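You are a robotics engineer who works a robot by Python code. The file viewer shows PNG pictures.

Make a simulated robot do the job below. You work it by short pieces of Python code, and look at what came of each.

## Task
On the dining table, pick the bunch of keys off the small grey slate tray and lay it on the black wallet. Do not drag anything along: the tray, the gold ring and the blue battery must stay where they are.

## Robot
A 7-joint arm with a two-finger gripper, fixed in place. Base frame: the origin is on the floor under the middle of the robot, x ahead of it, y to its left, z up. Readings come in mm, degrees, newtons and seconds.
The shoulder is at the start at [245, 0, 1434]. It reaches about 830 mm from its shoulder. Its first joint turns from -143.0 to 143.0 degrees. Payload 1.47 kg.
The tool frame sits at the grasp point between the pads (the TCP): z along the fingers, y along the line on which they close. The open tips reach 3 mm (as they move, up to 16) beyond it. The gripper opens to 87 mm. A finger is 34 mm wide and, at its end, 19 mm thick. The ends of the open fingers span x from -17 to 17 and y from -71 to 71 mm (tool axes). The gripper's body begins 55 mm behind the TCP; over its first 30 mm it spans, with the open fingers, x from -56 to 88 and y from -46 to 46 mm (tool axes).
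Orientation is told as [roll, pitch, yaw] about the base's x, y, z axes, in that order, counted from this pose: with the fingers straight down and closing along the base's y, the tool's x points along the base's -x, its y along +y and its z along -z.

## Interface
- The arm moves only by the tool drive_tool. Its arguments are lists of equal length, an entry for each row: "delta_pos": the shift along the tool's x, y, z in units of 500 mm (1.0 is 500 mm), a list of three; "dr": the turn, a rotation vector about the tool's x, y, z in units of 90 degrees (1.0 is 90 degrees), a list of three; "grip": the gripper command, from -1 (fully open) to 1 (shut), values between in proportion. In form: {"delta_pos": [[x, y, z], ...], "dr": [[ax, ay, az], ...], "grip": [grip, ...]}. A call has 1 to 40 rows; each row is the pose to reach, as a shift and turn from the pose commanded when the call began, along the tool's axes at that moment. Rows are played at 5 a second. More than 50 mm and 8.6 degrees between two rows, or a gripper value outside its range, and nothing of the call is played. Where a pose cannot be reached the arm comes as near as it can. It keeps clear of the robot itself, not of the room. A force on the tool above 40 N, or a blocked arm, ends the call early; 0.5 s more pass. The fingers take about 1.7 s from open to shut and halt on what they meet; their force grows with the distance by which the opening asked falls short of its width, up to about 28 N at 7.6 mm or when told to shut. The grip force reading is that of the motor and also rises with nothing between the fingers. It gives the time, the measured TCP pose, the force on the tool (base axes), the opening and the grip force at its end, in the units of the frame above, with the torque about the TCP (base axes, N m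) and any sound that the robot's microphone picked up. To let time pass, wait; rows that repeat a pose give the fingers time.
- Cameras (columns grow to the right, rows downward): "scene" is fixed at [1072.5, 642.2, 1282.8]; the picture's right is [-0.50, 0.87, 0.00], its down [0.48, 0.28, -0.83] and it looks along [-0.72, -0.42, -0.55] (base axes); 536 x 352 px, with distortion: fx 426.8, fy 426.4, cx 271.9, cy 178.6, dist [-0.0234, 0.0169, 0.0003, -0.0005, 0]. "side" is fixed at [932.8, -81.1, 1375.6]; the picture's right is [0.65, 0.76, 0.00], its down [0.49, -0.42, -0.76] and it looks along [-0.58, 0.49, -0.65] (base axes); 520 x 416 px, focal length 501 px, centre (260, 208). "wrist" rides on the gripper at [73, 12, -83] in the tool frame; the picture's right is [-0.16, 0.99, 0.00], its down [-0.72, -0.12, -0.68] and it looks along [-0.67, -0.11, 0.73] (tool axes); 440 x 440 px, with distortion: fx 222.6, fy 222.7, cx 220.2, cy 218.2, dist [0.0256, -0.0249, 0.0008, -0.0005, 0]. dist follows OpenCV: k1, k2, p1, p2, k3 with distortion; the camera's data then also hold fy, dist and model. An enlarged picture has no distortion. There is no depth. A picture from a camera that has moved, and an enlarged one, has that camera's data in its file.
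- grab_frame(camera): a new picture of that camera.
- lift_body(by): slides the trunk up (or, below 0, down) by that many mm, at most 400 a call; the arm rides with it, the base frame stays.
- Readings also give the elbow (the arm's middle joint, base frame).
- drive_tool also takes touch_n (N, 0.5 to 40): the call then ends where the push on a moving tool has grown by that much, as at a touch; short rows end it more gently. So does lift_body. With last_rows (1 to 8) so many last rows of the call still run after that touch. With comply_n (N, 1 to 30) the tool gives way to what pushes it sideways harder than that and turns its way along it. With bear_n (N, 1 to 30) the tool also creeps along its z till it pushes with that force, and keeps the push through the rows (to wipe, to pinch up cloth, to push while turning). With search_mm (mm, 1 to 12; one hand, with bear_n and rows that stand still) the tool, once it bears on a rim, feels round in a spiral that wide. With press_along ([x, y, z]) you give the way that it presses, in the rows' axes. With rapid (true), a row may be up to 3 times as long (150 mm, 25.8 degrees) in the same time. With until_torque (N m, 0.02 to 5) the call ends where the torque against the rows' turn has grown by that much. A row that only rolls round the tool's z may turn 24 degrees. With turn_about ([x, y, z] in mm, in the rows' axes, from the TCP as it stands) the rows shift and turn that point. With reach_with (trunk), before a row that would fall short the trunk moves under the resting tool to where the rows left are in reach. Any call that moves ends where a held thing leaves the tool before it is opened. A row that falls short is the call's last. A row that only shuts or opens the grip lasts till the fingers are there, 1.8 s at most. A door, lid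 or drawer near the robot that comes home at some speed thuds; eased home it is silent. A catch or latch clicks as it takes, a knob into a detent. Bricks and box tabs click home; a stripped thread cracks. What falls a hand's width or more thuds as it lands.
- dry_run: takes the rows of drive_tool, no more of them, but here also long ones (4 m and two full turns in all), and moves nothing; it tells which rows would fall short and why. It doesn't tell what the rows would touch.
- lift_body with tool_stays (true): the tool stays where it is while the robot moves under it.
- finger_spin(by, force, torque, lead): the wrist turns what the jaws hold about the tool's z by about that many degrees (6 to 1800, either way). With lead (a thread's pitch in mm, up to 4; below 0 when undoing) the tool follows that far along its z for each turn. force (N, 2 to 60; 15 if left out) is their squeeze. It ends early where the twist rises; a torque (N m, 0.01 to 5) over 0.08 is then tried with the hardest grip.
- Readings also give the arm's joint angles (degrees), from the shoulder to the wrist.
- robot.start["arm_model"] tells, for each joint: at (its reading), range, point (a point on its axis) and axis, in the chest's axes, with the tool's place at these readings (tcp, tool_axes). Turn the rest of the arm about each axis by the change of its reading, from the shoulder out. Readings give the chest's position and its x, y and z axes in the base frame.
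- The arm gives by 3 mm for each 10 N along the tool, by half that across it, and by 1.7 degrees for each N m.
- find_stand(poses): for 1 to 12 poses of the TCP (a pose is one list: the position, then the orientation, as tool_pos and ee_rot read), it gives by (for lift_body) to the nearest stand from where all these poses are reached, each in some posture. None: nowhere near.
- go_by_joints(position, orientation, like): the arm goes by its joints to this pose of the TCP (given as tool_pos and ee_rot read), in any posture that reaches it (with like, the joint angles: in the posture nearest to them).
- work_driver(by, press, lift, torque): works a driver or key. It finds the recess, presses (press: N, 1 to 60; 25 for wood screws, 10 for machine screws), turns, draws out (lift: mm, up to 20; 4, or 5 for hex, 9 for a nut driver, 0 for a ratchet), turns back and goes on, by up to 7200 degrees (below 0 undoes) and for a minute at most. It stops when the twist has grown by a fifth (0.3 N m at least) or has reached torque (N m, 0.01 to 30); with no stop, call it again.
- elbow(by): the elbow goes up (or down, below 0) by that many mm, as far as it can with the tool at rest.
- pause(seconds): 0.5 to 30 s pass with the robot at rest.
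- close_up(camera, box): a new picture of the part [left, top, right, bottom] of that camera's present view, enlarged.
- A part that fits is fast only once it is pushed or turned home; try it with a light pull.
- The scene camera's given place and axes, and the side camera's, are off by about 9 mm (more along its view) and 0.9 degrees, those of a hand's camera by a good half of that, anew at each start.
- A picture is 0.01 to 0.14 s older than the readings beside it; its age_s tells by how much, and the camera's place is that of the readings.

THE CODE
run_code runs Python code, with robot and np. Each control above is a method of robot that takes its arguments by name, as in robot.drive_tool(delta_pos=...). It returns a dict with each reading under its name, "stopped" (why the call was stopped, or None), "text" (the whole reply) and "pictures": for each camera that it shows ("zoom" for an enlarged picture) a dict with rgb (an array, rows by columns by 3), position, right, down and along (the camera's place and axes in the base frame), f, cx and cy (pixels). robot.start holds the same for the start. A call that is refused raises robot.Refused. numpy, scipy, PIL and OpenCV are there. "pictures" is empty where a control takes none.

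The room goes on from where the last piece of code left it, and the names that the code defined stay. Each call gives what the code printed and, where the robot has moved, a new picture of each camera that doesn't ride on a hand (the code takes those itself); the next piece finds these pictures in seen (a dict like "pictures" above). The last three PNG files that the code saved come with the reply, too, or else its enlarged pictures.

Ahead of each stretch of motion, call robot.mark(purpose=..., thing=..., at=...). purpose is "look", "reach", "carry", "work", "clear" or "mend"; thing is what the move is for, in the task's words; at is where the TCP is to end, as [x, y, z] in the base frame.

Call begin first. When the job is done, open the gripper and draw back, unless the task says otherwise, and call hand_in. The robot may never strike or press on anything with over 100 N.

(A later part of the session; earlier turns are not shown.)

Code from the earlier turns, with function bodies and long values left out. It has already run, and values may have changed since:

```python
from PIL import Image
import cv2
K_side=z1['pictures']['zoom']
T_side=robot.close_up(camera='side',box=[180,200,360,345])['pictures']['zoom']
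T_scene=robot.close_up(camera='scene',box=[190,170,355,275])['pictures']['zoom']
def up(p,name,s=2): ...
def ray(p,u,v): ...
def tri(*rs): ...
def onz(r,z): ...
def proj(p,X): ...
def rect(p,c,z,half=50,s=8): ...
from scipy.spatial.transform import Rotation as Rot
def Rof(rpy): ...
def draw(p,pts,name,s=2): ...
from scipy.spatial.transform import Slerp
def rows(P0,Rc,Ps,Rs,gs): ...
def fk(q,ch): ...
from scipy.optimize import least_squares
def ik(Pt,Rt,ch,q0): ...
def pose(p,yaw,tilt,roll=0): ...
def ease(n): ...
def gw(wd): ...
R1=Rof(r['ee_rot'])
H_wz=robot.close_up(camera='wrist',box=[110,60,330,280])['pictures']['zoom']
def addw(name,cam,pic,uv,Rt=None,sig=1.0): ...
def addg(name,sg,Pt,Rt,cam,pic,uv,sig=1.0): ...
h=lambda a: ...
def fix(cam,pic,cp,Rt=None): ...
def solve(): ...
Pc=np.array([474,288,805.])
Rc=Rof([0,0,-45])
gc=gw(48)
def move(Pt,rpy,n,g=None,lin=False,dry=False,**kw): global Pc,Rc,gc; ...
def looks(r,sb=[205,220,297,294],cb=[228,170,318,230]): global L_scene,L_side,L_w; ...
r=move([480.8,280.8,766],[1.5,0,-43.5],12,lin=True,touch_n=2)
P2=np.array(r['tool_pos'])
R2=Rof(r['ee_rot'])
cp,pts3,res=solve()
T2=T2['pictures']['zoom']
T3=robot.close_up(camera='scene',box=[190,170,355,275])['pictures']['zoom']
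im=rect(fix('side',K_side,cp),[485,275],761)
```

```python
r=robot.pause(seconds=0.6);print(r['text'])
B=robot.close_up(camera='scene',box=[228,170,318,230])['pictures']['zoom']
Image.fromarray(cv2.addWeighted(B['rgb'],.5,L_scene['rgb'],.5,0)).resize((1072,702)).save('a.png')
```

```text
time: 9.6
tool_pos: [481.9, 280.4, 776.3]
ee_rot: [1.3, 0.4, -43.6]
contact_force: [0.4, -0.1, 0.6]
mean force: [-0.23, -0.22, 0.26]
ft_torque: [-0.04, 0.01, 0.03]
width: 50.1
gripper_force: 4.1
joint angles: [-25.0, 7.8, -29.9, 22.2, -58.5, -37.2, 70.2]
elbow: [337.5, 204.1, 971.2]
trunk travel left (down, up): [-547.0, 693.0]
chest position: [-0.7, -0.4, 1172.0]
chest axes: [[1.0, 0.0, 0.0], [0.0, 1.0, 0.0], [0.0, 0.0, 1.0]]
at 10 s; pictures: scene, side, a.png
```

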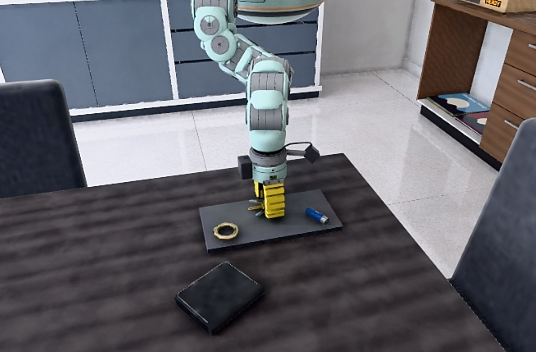

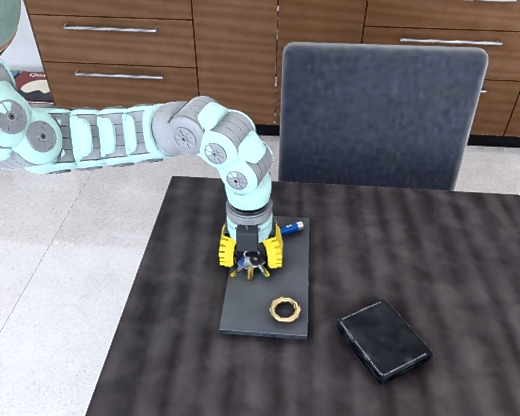

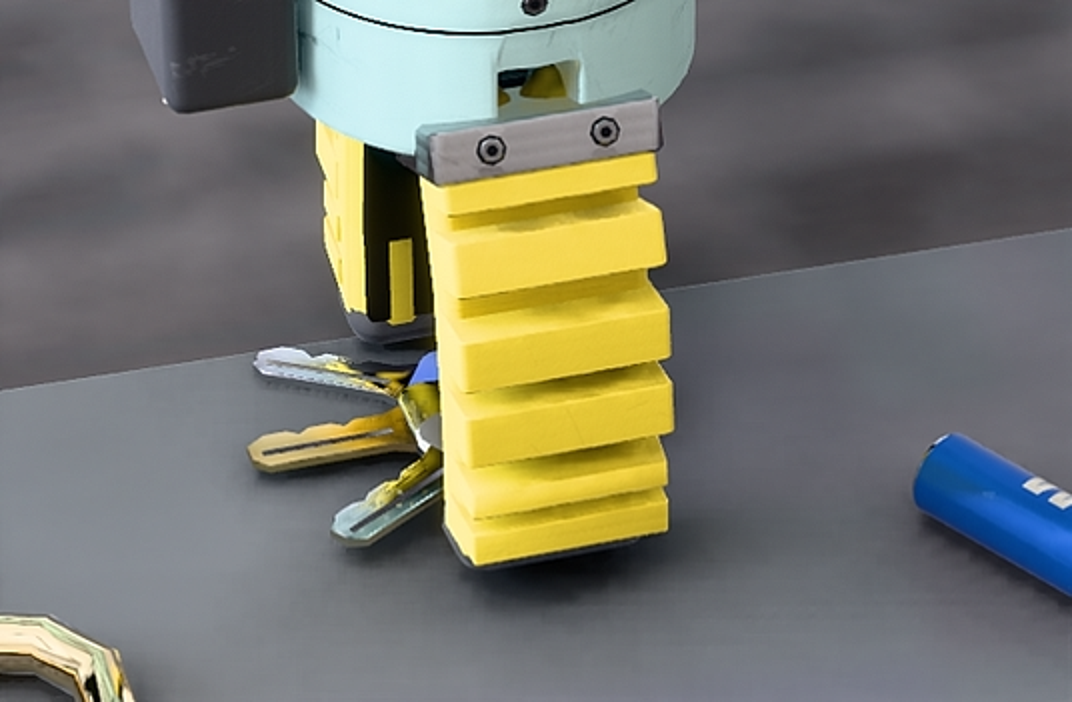

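```python
Pc=np.array(r['tool_pos'])
Pt=np.array([482.3,280.9,771.3])
Ps=[Pc+(Pt-Pc)*np.array([a,a,b]) for a,b in[(0.4,0),(0.8,0),(1,0),(1,0.05),(1,0.2),(1,0.4),(1,0.6),(1,0.8),(1,1)]]
gc=gw(61)
r=robot.drive_tool(**rows(Pc,Rc,Ps,[Rc]*len(Ps),[gc]*len(Ps)),touch_n=2.5);Pc=Pt
print(r['text']);looks(r)
```

```text
time: 12.7
tool_pos: [483.7, 282.6, 772.3]
ee_rot: [1.4, 0.4, -43.6]
contact_force: [-0.4, -0.8, 1.8]
ft_torque: [0.04, -0.05, 0.01]
width: 62.6
gripper_force: 3.5
joint angles: [-24.4, 7.7, -29.8, 21.9, -57.9, -36.9, 70.6]
elbow: [335.4, 202.9, 969.8]
joints allow a turn about the tool's z of: [100.0, -240.0]
trunk travel left (down, up): [-547.0, 693.0]
chest position: [-0.7, -0.4, 1172.0]
chest axes: [[1.0, 0.0, 0.0], [0.0, 1.0, 0.0], [0.0, 0.0, 1.0]]
stopped in row 9: the force on the tool changed by as much as was asked; the commanded pose now lies on the row's line, as far along as the tool got
at 13 s; pictures: scene, side, a.png, b.png, c.png
```

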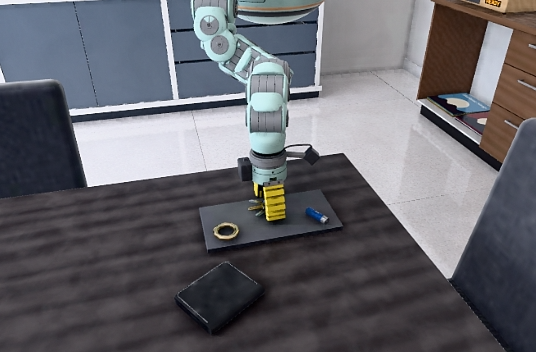

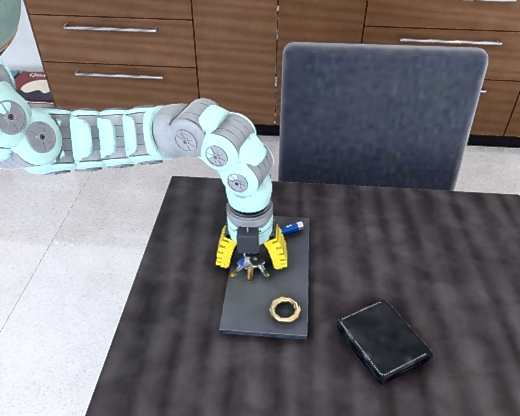

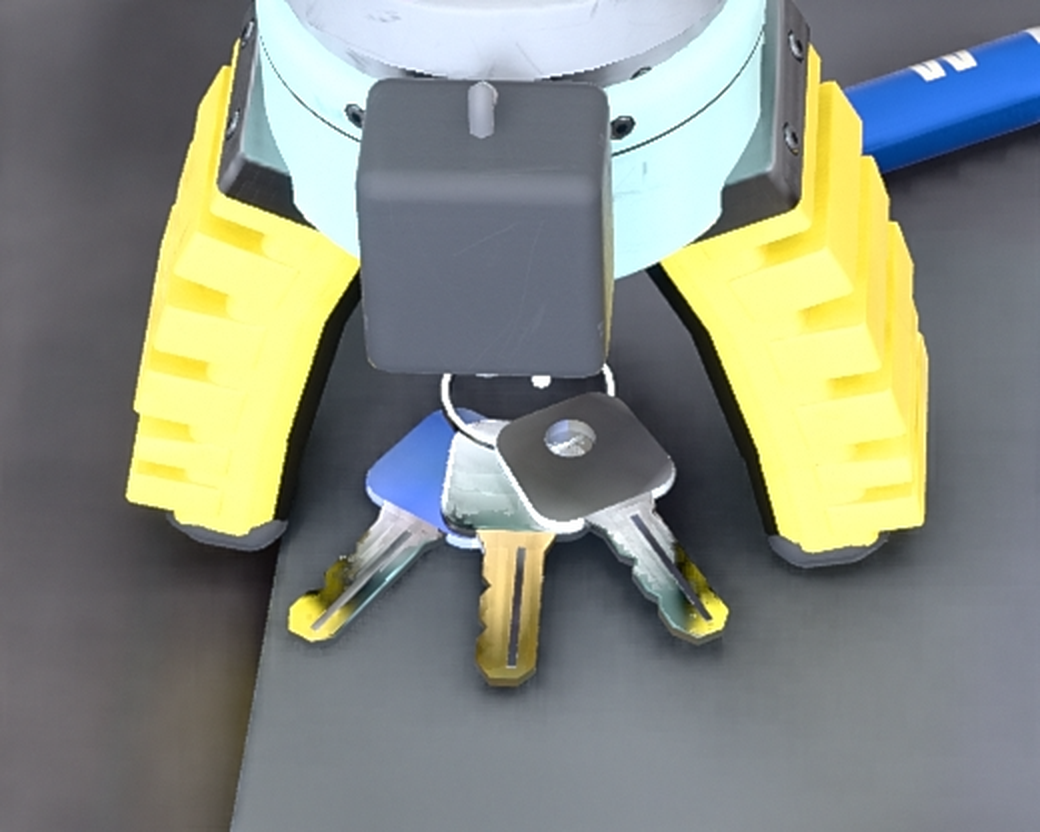

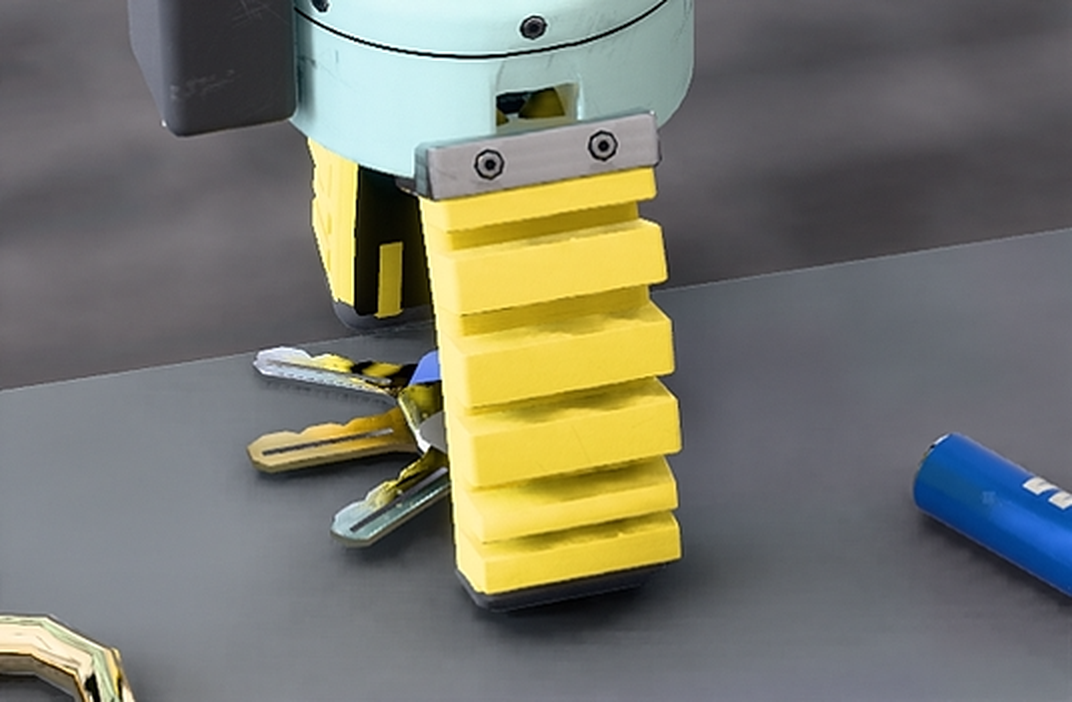

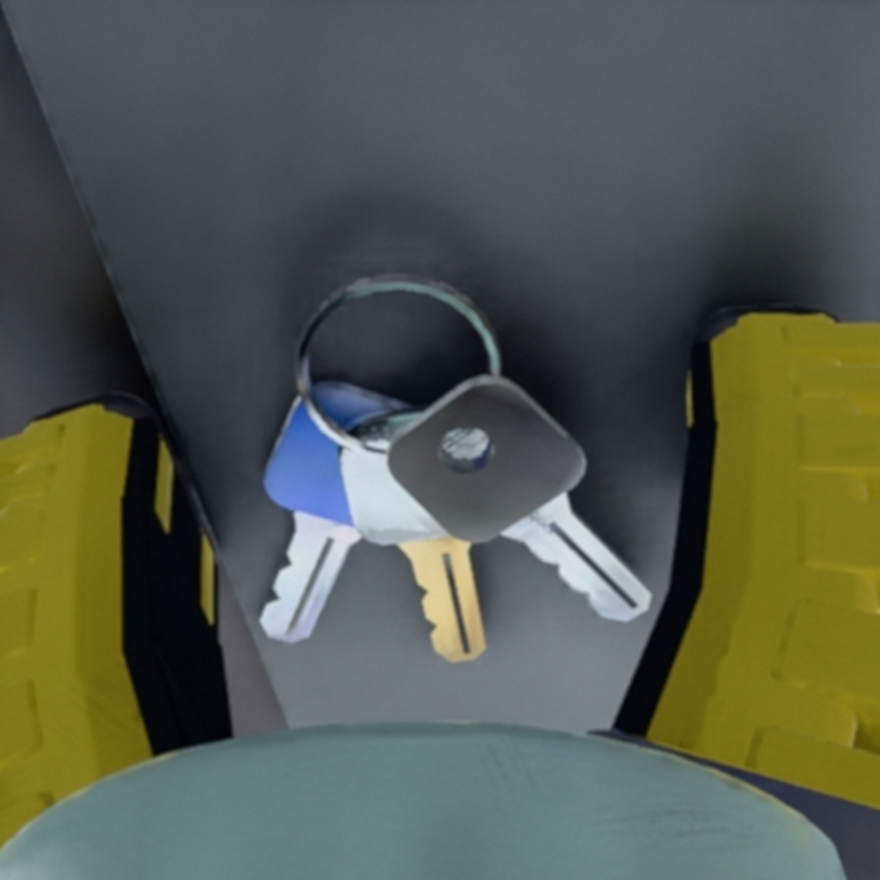

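```python
Pc=np.array([483.7,282.6,771.9]);Pt=np.array([482.5,280.9,776.5])
robot.mark(purpose='reach',thing='bunch of keys',at=Pt.tolist())
fr=[(0.2,0.5),(0.6,0.9),(1,1),(1,1),(1,1),(1,1),(1,1)]
Ps=[Pc+(Pt-Pc)*np.array([a,a,b]) for a,b in fr]
gs=[gw(x) for x in(61,61,57,52,47,42,36)]
r=robot.drive_tool(**rows(Pc,Rc,Ps,[Rc]*len(Ps),gs));Pc=Pt;gc=gs[-1]
print(r['text']);looks(r)
```

```text
time: 15.5
tool_pos: [481.6, 280.0, 778.9]
ee_rot: [1.4, -0.1, -43.6]
contact_force: [0.2, 0.1, -0.2]
mean force: [0.14, -0.02, 0.28]
ft_torque: [-0.02, -0.03, -0.01]
width: 38.0
gripper_force: 4.6
joint angles: [-26.0, 7.8, -29.9, 22.5, -59.2, -37.3, 69.9]
elbow: [332.9, 206.7, 972.9]
joints allow a turn about the tool's z of: [100.0, -240.0]
trunk travel left (down, up): [-547.0, 693.0]
chest position: [-0.6, -0.4, 1172.0]
chest axes: [[1.0, 0.0, 0.0001], [0.0, 1.0, 0.0], [-0.0001, 0.0, 1.0]]
at 16 s; pictures: scene, side, a.png, b.png, c.png
```

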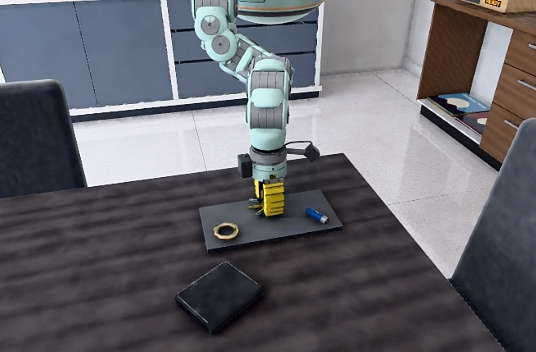

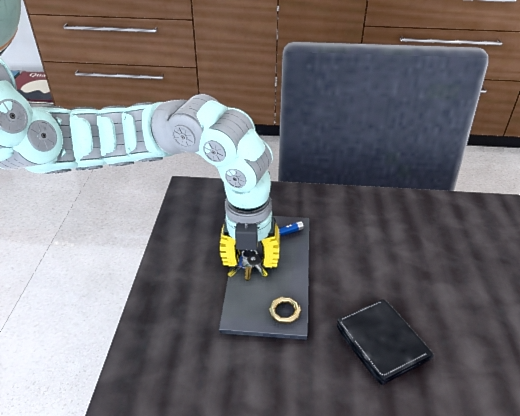

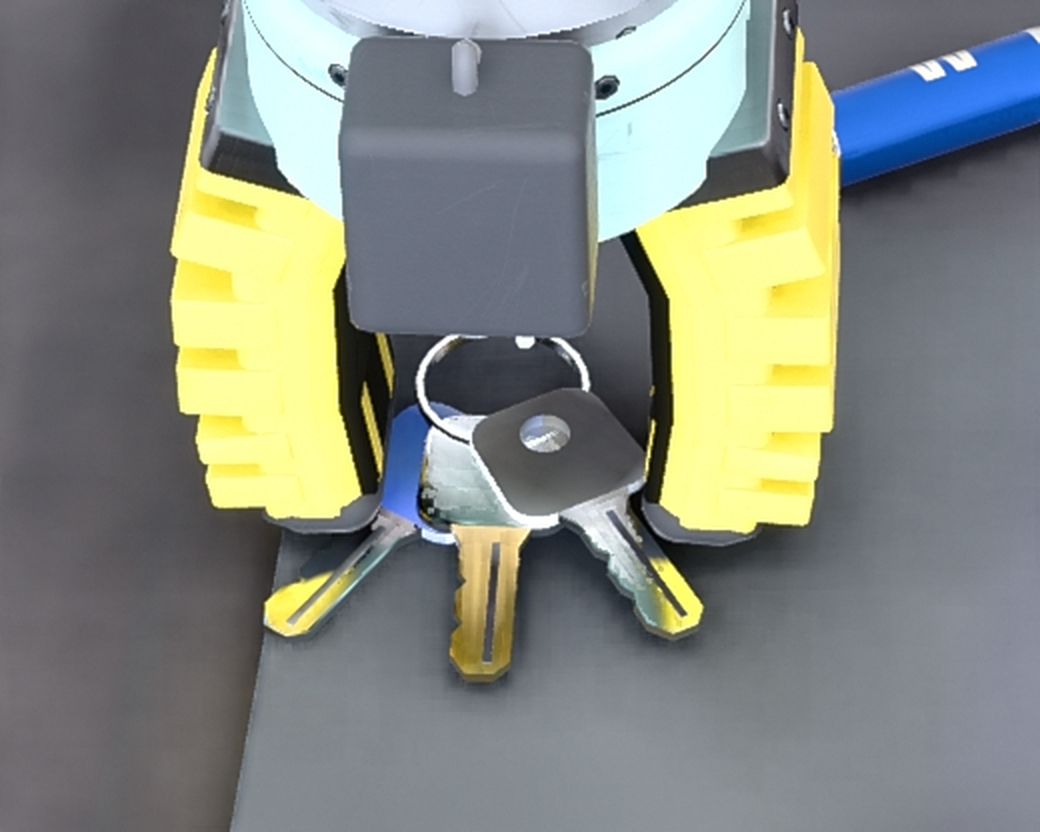

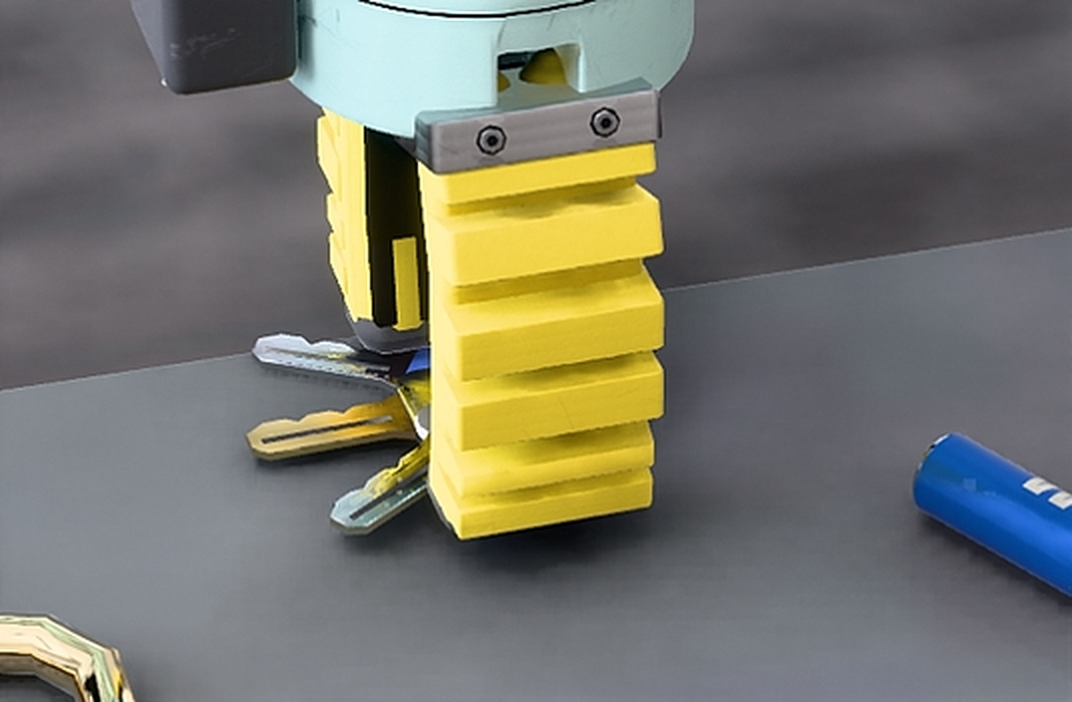

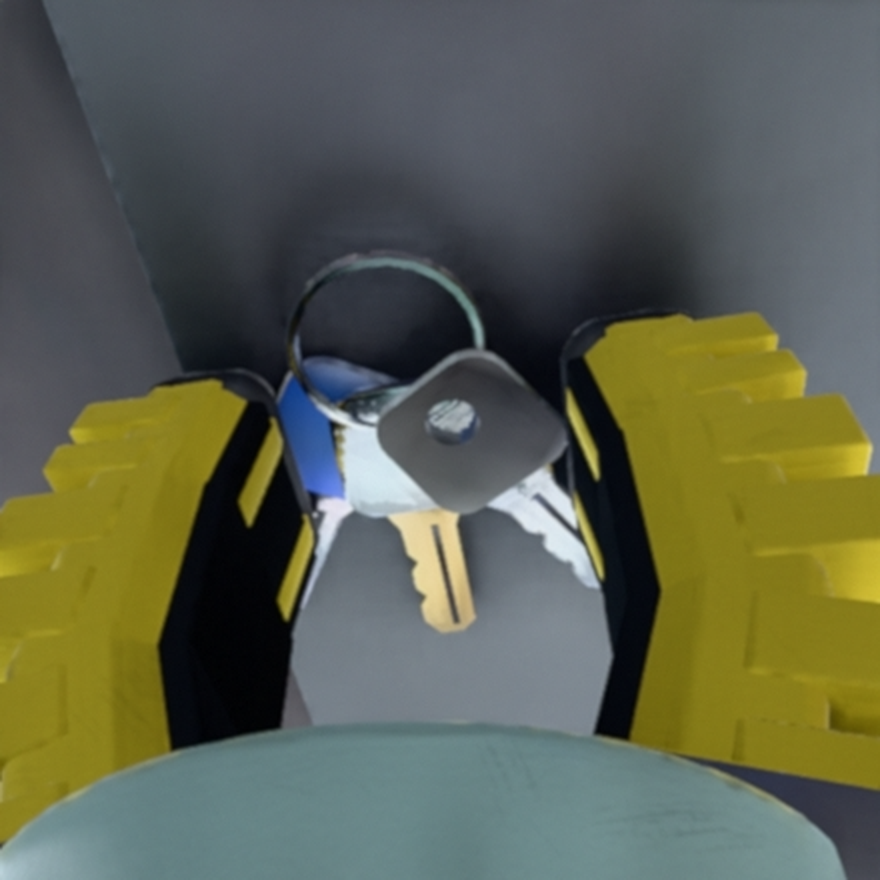

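```python
Pc=np.array(r['tool_pos']);Pt=Pc+[0.5,0.5,-0.4]
robot.mark(purpose='reach',thing='bunch of keys',at=Pt.tolist())
gs=[gw(x) for x in(32,28,25)]
r=robot.drive_tool(**rows(Pc,Rc,[Pt]*3,[Rc]*3,gs));Pc=Pt;gc=gs[-1]
print(r['text']);looks(r)
```

```text
time: 18.0
tool_pos: [482.9, 281.0, 778.9]
ee_rot: [1.6, 0.2, -43.6]
contact_force: [0.2, -0.8, 4.2]
mean force: [0.16, -0.85, 4.57]
ft_torque: [0.0, 0.03, 0.02]
width: 27.9
gripper_force: 7.3
joint angles: [-25.7, 7.8, -29.9, 22.5, -59.0, -37.3, 69.8]
elbow: [333.6, 207.7, 973.3]
joints allow a turn about the tool's z of: [100.0, -240.0]
trunk travel left (down, up): [-547.0, 693.0]
chest position: [-0.4, -0.3, 1172.0]
chest axes: [[1.0, 0.0, 0.0004], [0.0, 1.0, 0.0002], [-0.0004, -0.0002, 1.0]]
at 18 s; pictures: scene, side, a.png, b.png, c.png
```

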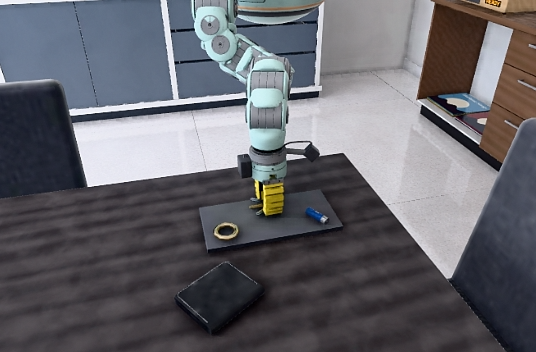

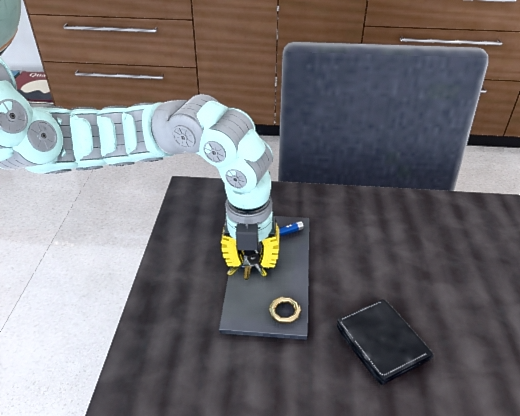

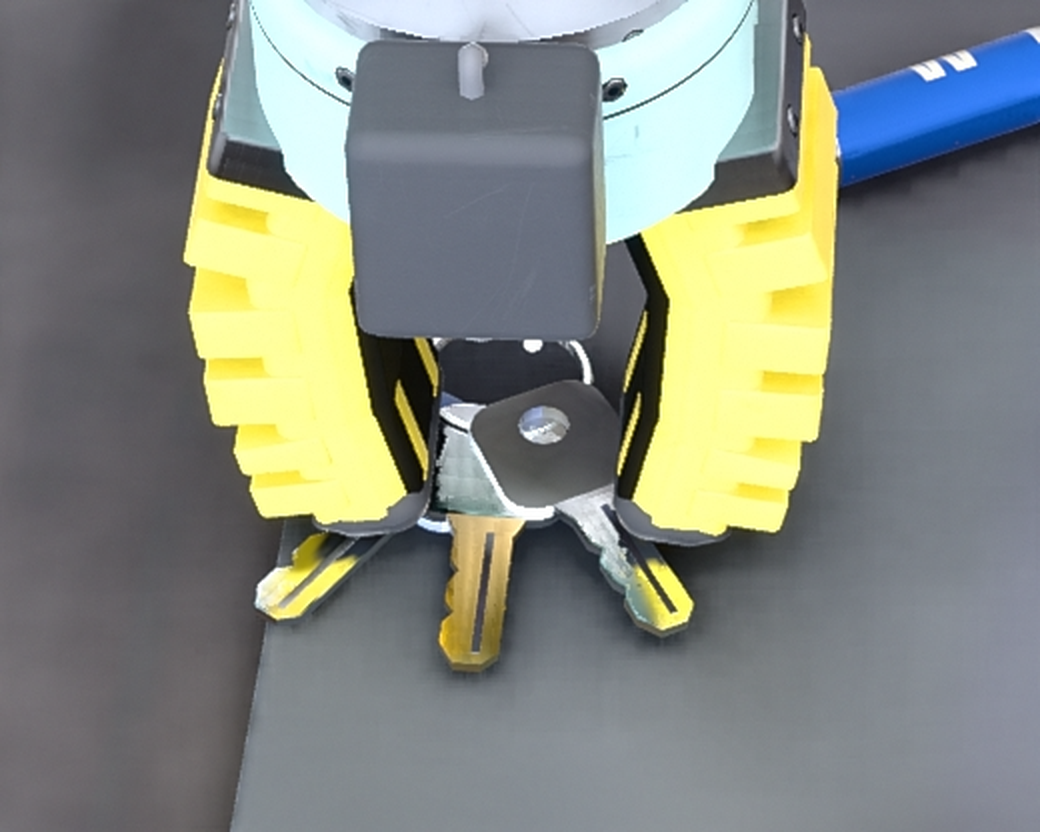

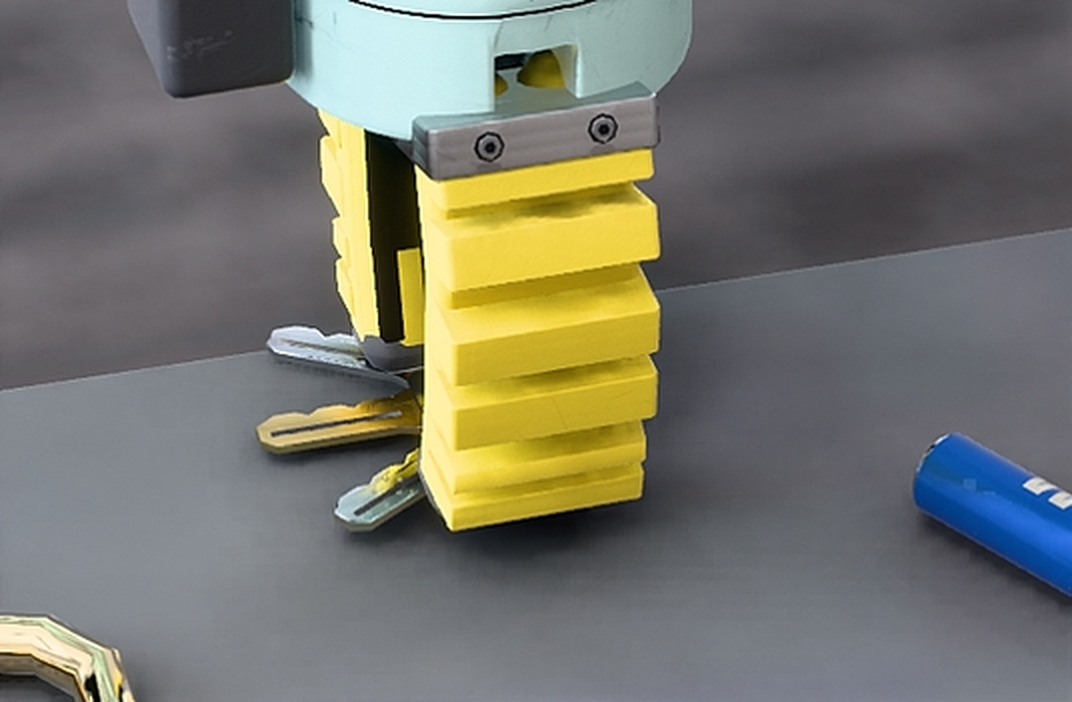

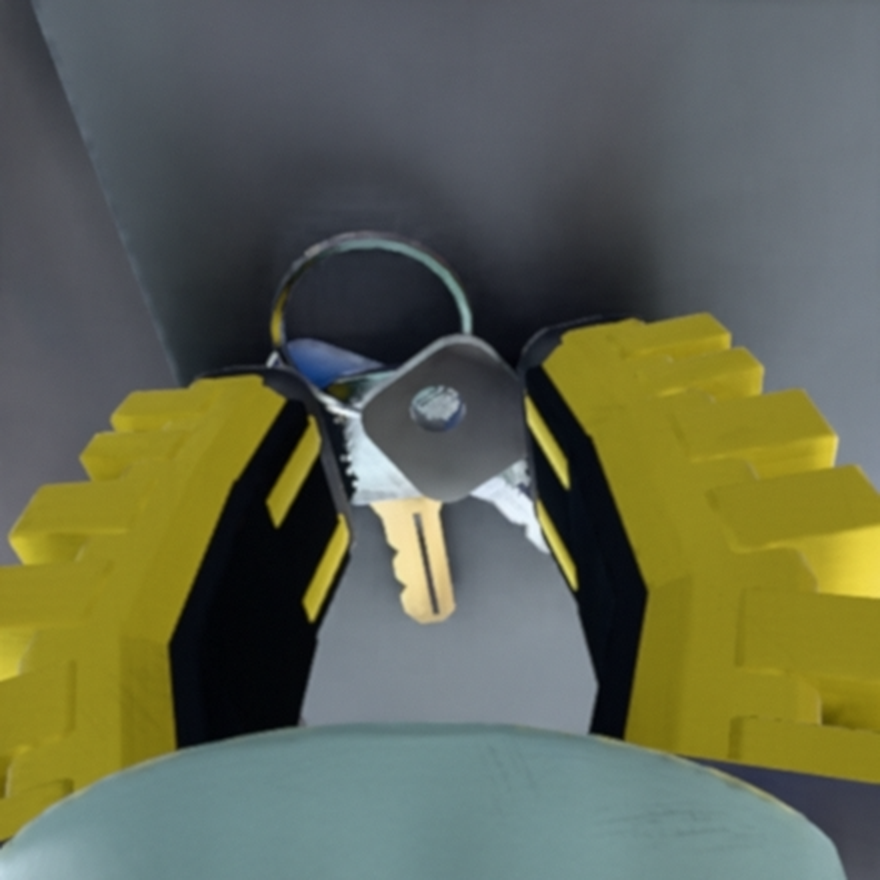

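```python
Pc=np.array([482.3,280.7,777.9]);Pt=np.array([472.9,267.8,774.3]);Rt=Rof([5,0,-45])
robot.mark(purpose='mend',thing='bunch of keys',at=Pt.tolist())
up1=Pc+[0,0,2.2]
sl=Slerp([0,1],Rot.from_matrix([Rc,Rt]))
fr=[(0.15,0),(0.45,0.15),(0.75,0.45),(0.93,0.8),(1,1)]
Ps=[up1,up1]+[up1+(Pt-up1)*np.array([a,a,b]) for a,b in fr]
Rs=[Rc,Rc]+[sl(b).as_matrix() for a,b in fr]
gs=[gw(40)]+[gw(60)]*6
r=robot.drive_tool(**rows(Pc,Rc,Ps,Rs,gs));Pc=Pt;Rc=Rt;gc=gs[-1]
print(r['text']);looks(r,sb=[195,220,287,294])
```

```text
time: 20.1
tool_pos: [472.1, 266.3, 773.2]
ee_rot: [4.7, 0.1, -45.1]
contact_force: [-0.5, -0.6, 0.0]
ft_torque: [-0.01, -0.05, 0.0]
width: 61.2
gripper_force: 3.4
joint angles: [-31.3, 5.8, -30.2, 25.6, -62.2, -36.3, 65.6]
elbow: [307.1, 197.8, 965.1]
joints allow a turn about the tool's z of: [100.0, -240.0]
trunk travel left (down, up): [-547.0, 693.0]
chest position: [-0.8, -0.5, 1172.0]
chest axes: [[1.0, 0.0, -0.0002], [0.0, 1.0, -0.0001], [0.0002, 0.0001, 1.0]]
at 20 s; pictures: scene, side, a.png, b.png, c.png
```

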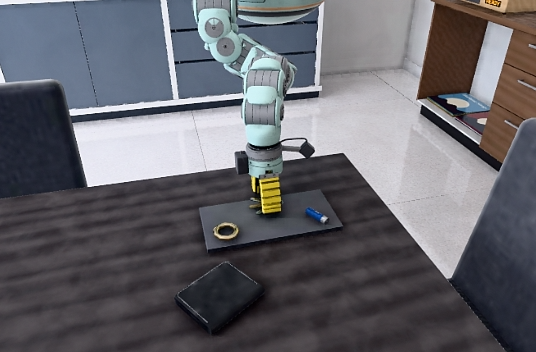

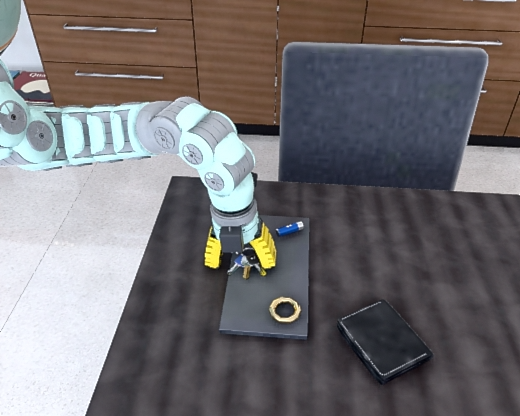

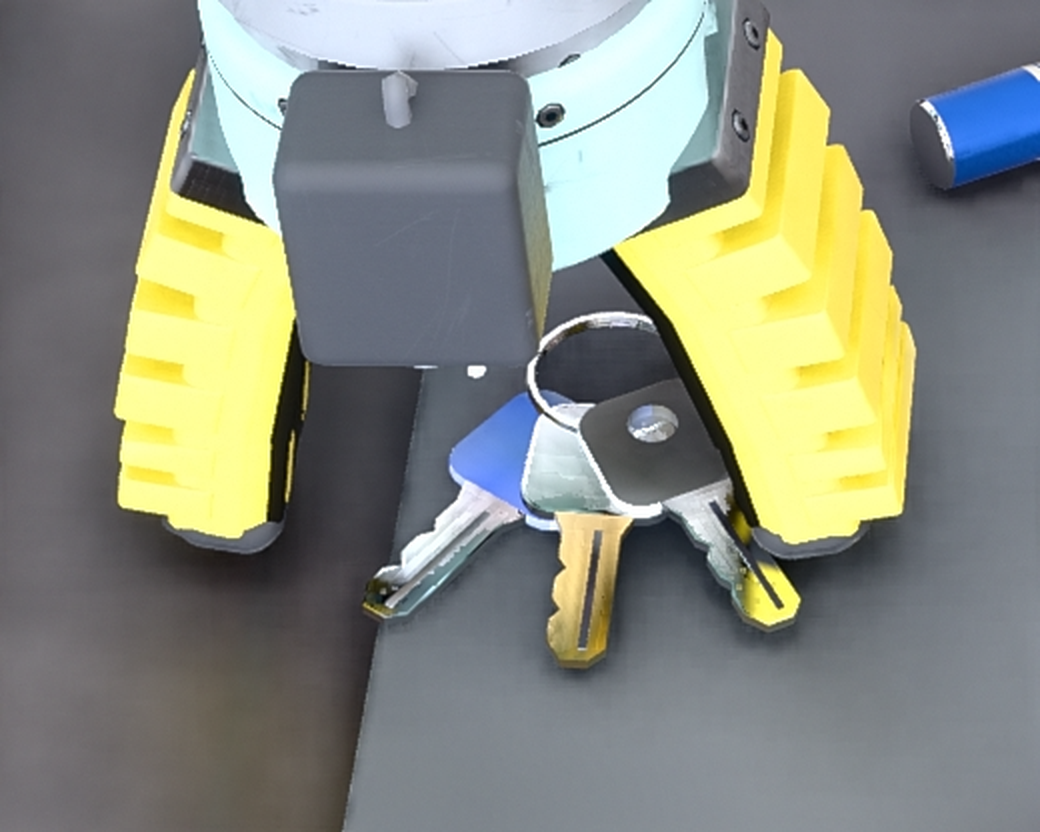

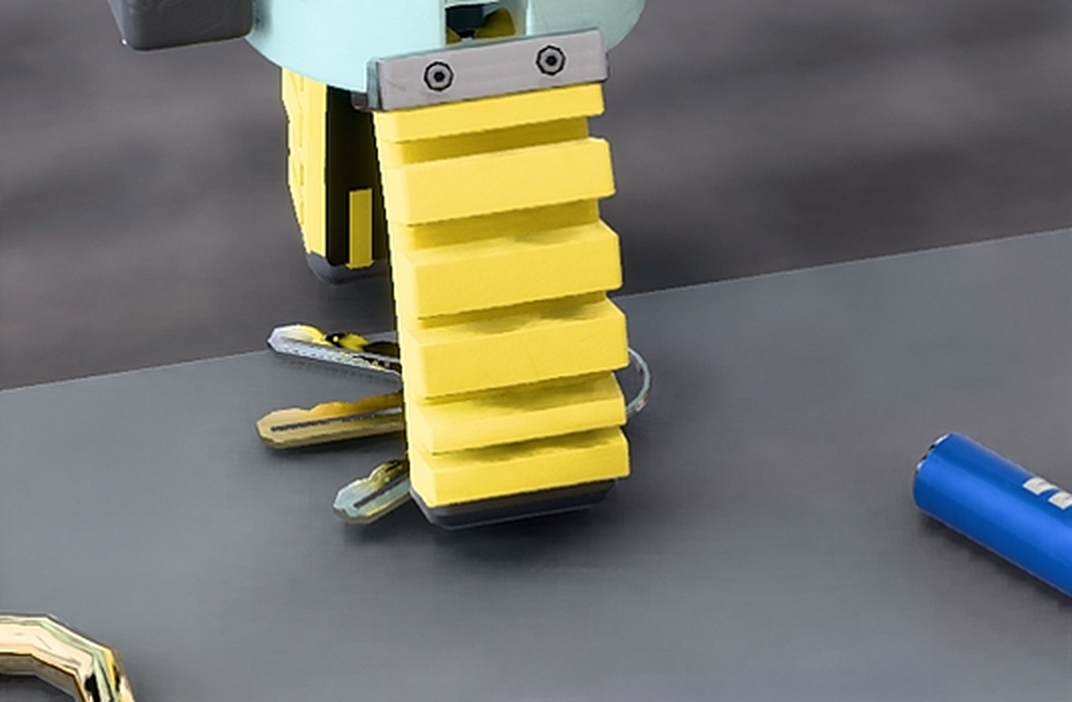

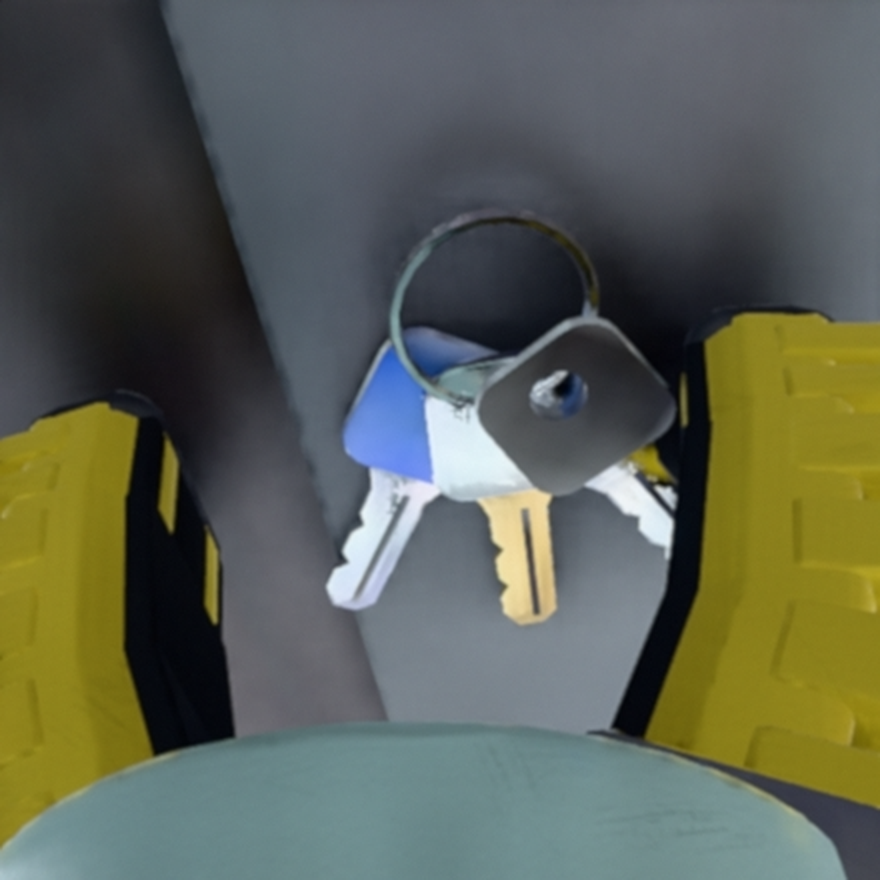

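```python
Pt=Pc+[0,0,0.4]
robot.mark(purpose='reach',thing='bunch of keys',at=[472.1,266.3,773.6])
ws=(56,52,48,44,40,35)
Ps=[Pc+(Pt-Pc)*t for t in(0.2,0.4,0.6,0.8,1,1)]
r=robot.drive_tool(**rows(Pc,Rc,Ps,[Rc]*6,[gw(x) for x in ws]));Pc=Pt;gc=gw(ws[-1])
print(r['text']);looks(r,sb=[195,220,287,294])
```

```text
time: 22.9
tool_pos: [473.0, 266.5, 775.6]
ee_rot: [5.0, 0.0, -45.1]
contact_force: [-1.5, 1.0, 2.8]
ft_torque: [0.01, -0.03, 0.02]
width: 37.2
gripper_force: 11.2
joint angles: [-31.5, 5.8, -30.2, 25.7, -62.3, -36.3, 65.4]
elbow: [308.5, 198.1, 964.7]
joints allow a turn about the tool's z of: [100.0, -240.0]
trunk travel left (down, up): [-547.0, 693.0]
chest position: [-0.7, -0.3, 1172.0]
chest axes: [[1.0, 0.0, 0.0], [0.0, 1.0, 0.0001], [0.0, -0.0001, 1.0]]
at 23 s; pictures: scene, side, a.png, b.png, c.png
```

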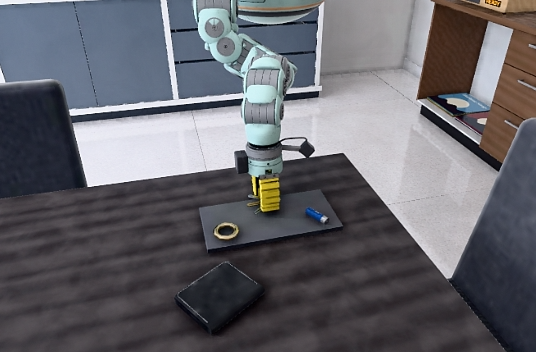

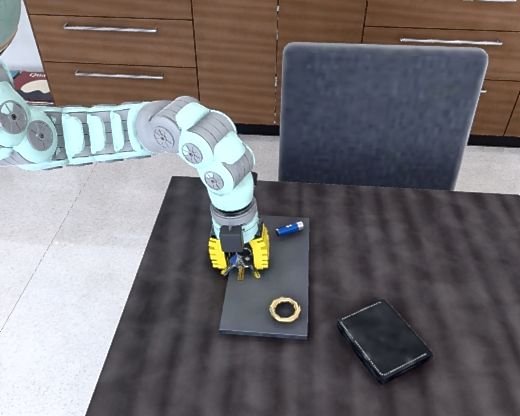

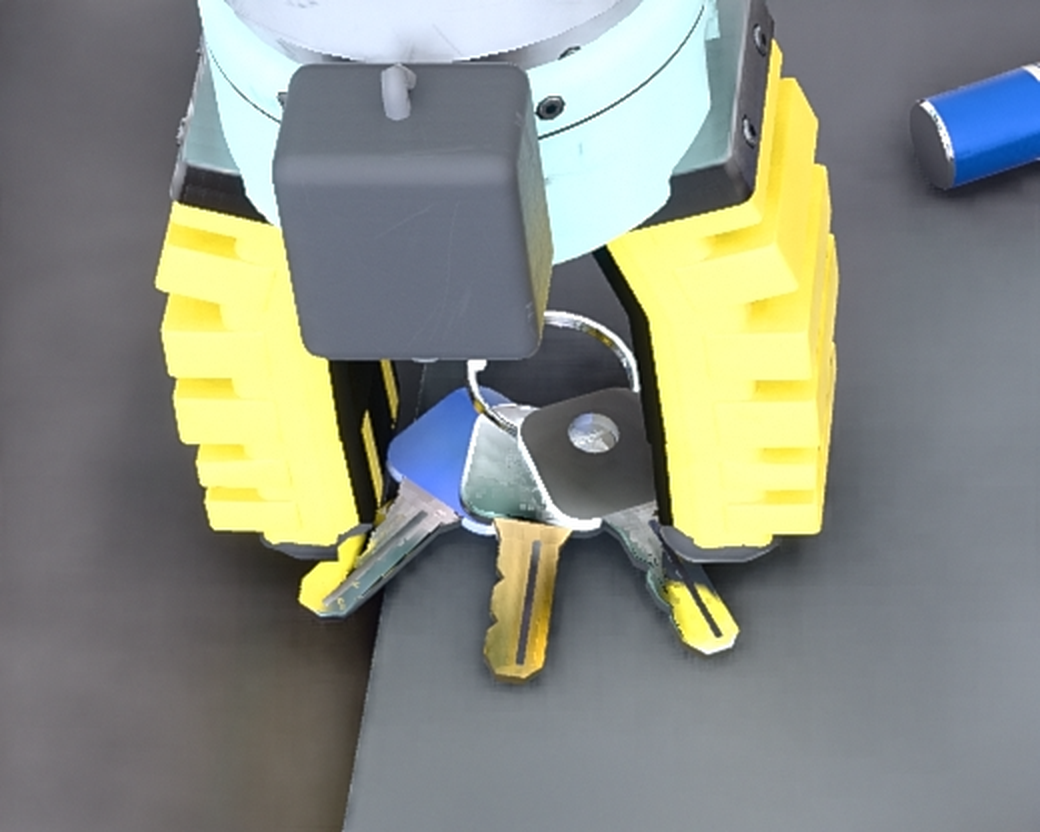

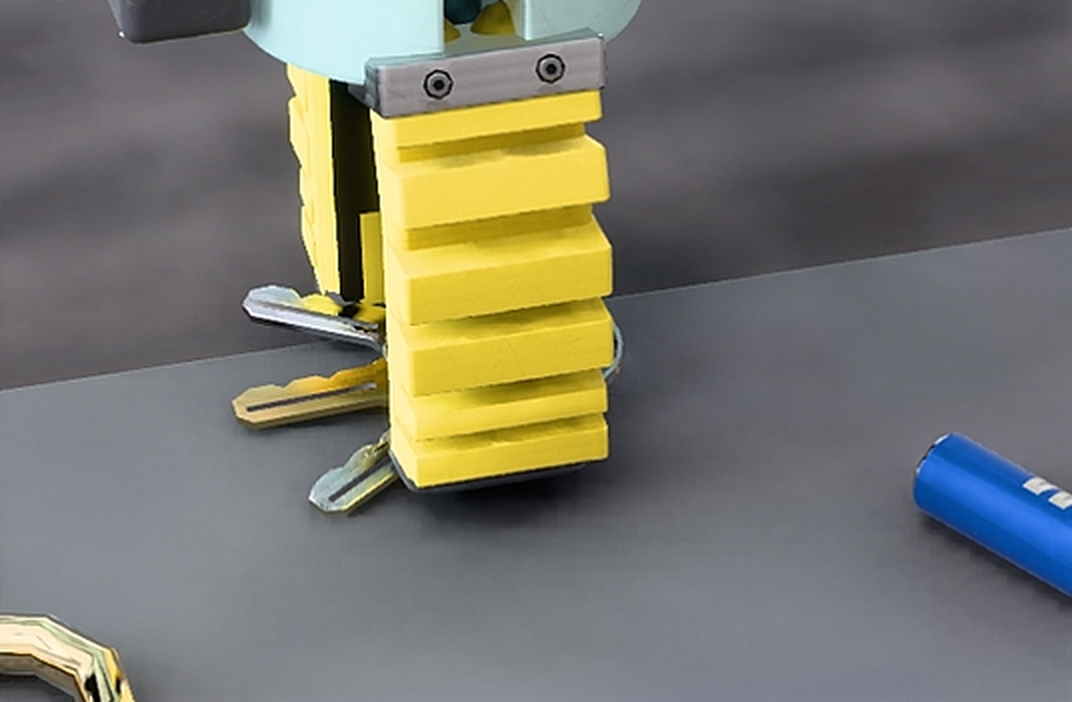

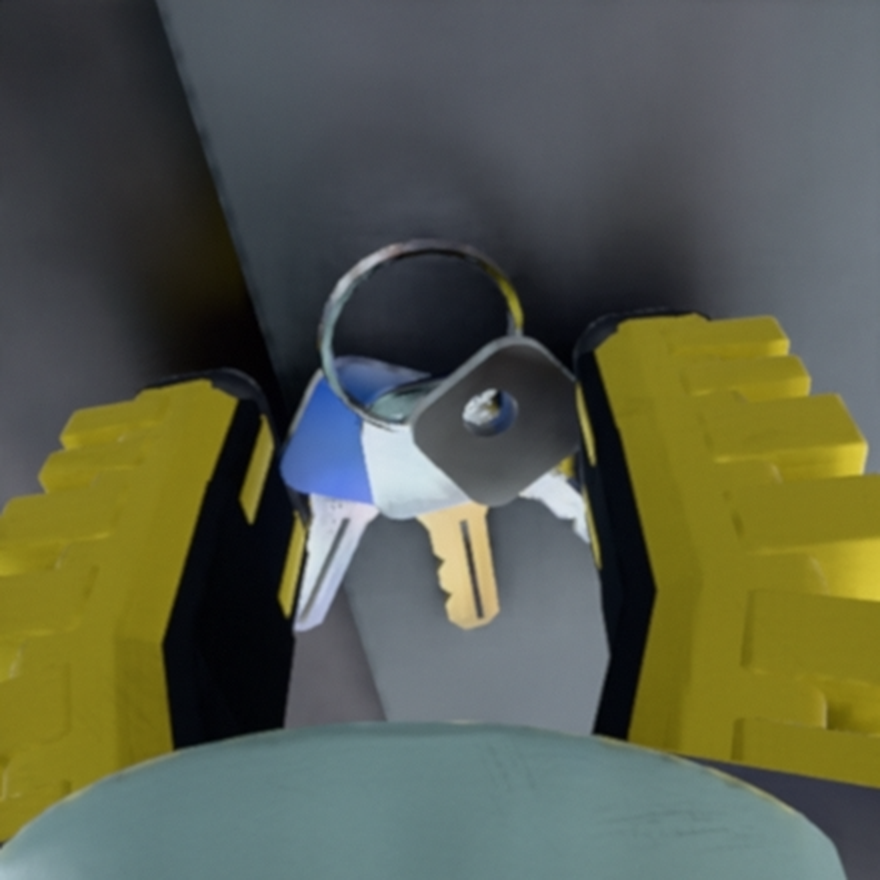

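```python
P3=np.array(r['tool_pos']);R3=Rof(r['ee_rot'])
Ks=fix('side',K_side,cp)
model={k:pts3[k] for k in('hole','gslot','gslot0','bslot','uslot')}
model['blkc']=onz(ray(Ks,339,202),759.7);model['bluc']=onz(ray(Ks,163,210),754.6);model['ring']=onz(ray(Ks,256,123),755.5)
model['gtip']=onz(ray(Ks,241,323),757.4);model['btip']=onz(ray(Ks,361,296),760.2);model['utip']=onz(ray(Ks,122,296),754.8)
def fitpose(ob):
    c0=model['gslot0']
    def f(x):
        Q=Rot.from_rotvec(x[3:],degrees=True).as_matrix()
        return np.concatenate([proj(p,Q@(model[k]-c0)+c0+x[:3])*2-np.array(uv) for p,k,uv in ob])
    return f,c0
def kpose(ob,x0=np.zeros(6)):
    f,c0=fitpose(ob);so=least_squares(f,x0);x=so.x;Q=Rot.from_rotvec(x[3:],degrees=True).as_matrix()
    print('rms',np.sqrt(np.mean(so.fun**2)),'x',x)
    return {k:Q@(v-c0)+c0+x[:3] for k,v in model.items()},Q
a,b,cc=fix('side',L_side,cp),fix('scene',L_scene,cp),fix('wrist',L_w,cp,R3)
ob=[(a,'hole',(594,433)),(a,'gslot',(521,664)),(a,'gslot0',(536,541)),(a,'bslot',(719,637)),(a,'uslot',(324,602)),(cc,'hole',(490,412)),(cc,'gslot',(480,619)),(cc,'gslot0',(465,520)),(b,'gslot',(246,410)),(b,'bslot',(330,497)),(b,'utip',(247,296)),(cc,'bluc',(281,470)),(cc,'ring',(418,240))]
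Kp,Q=kpose(ob)
for k,v in Kp.items():print(k,model[k],v,R3.T@(v-P3))
up(robot.close_up(camera='side',box=[220,250,268,284])['pictures']['zoom'],'a.png')
up(robot.close_up(camera='wrist',box=[165,135,285,255])['pictures']['zoom'],'b.png')
up(robot.close_up(camera='scene',box=[244,188,284,216])['pictures']['zoom'],'c.png')
```

```text
rms 4.267352994276719 x [-10.3  -9.8  -0.3  -0.9   6.9  -3.6]
hole [484.9 287.9 759.5] [476.1 278.8 760.2] [ 6.6  9.5 16.3]
gslot [512.6 254.  757.4] [501.2 243.2 755.4] [-36.4   1.7  20.4]
gslot0 [495.8 269.6 756.9] [485.5 259.8 756.6] [-13.5   2.4  19.2]
bslot [525.4 280.  760.2] [515.9 268.4 756.1] [-28.9  29.9  22.2]
uslot [487.3 238.4 754.8] [474.8 229.3 756.2] [-27.7 -26.6  17.1]
blkc [499.5 295.8 759.7] [491.  285.8 758.4] [ 0.9 24.8 19.4]
bluc [468.5 261.8 754.6] [457.7 253.8 757.8] [  1.8 -21.3  16. ]
ring [460.2 300.1 755.5] [451.9 292.5 758.9] [33.3  1.9 17. ]
gtip [513.6 251.4 757.4] [502.  240.6 755.4] [-38.8   0.5  20.4]
btip [528.  278.8 760.2] [518.3 267.  755.9] [-31.6  30.6  22.5]
utip [485.4 235.3 754.8] [472.8 226.2 756.5] [-28.4 -30.1  16.6]
at 23 s; pictures: a.png, b.png, c.png
```

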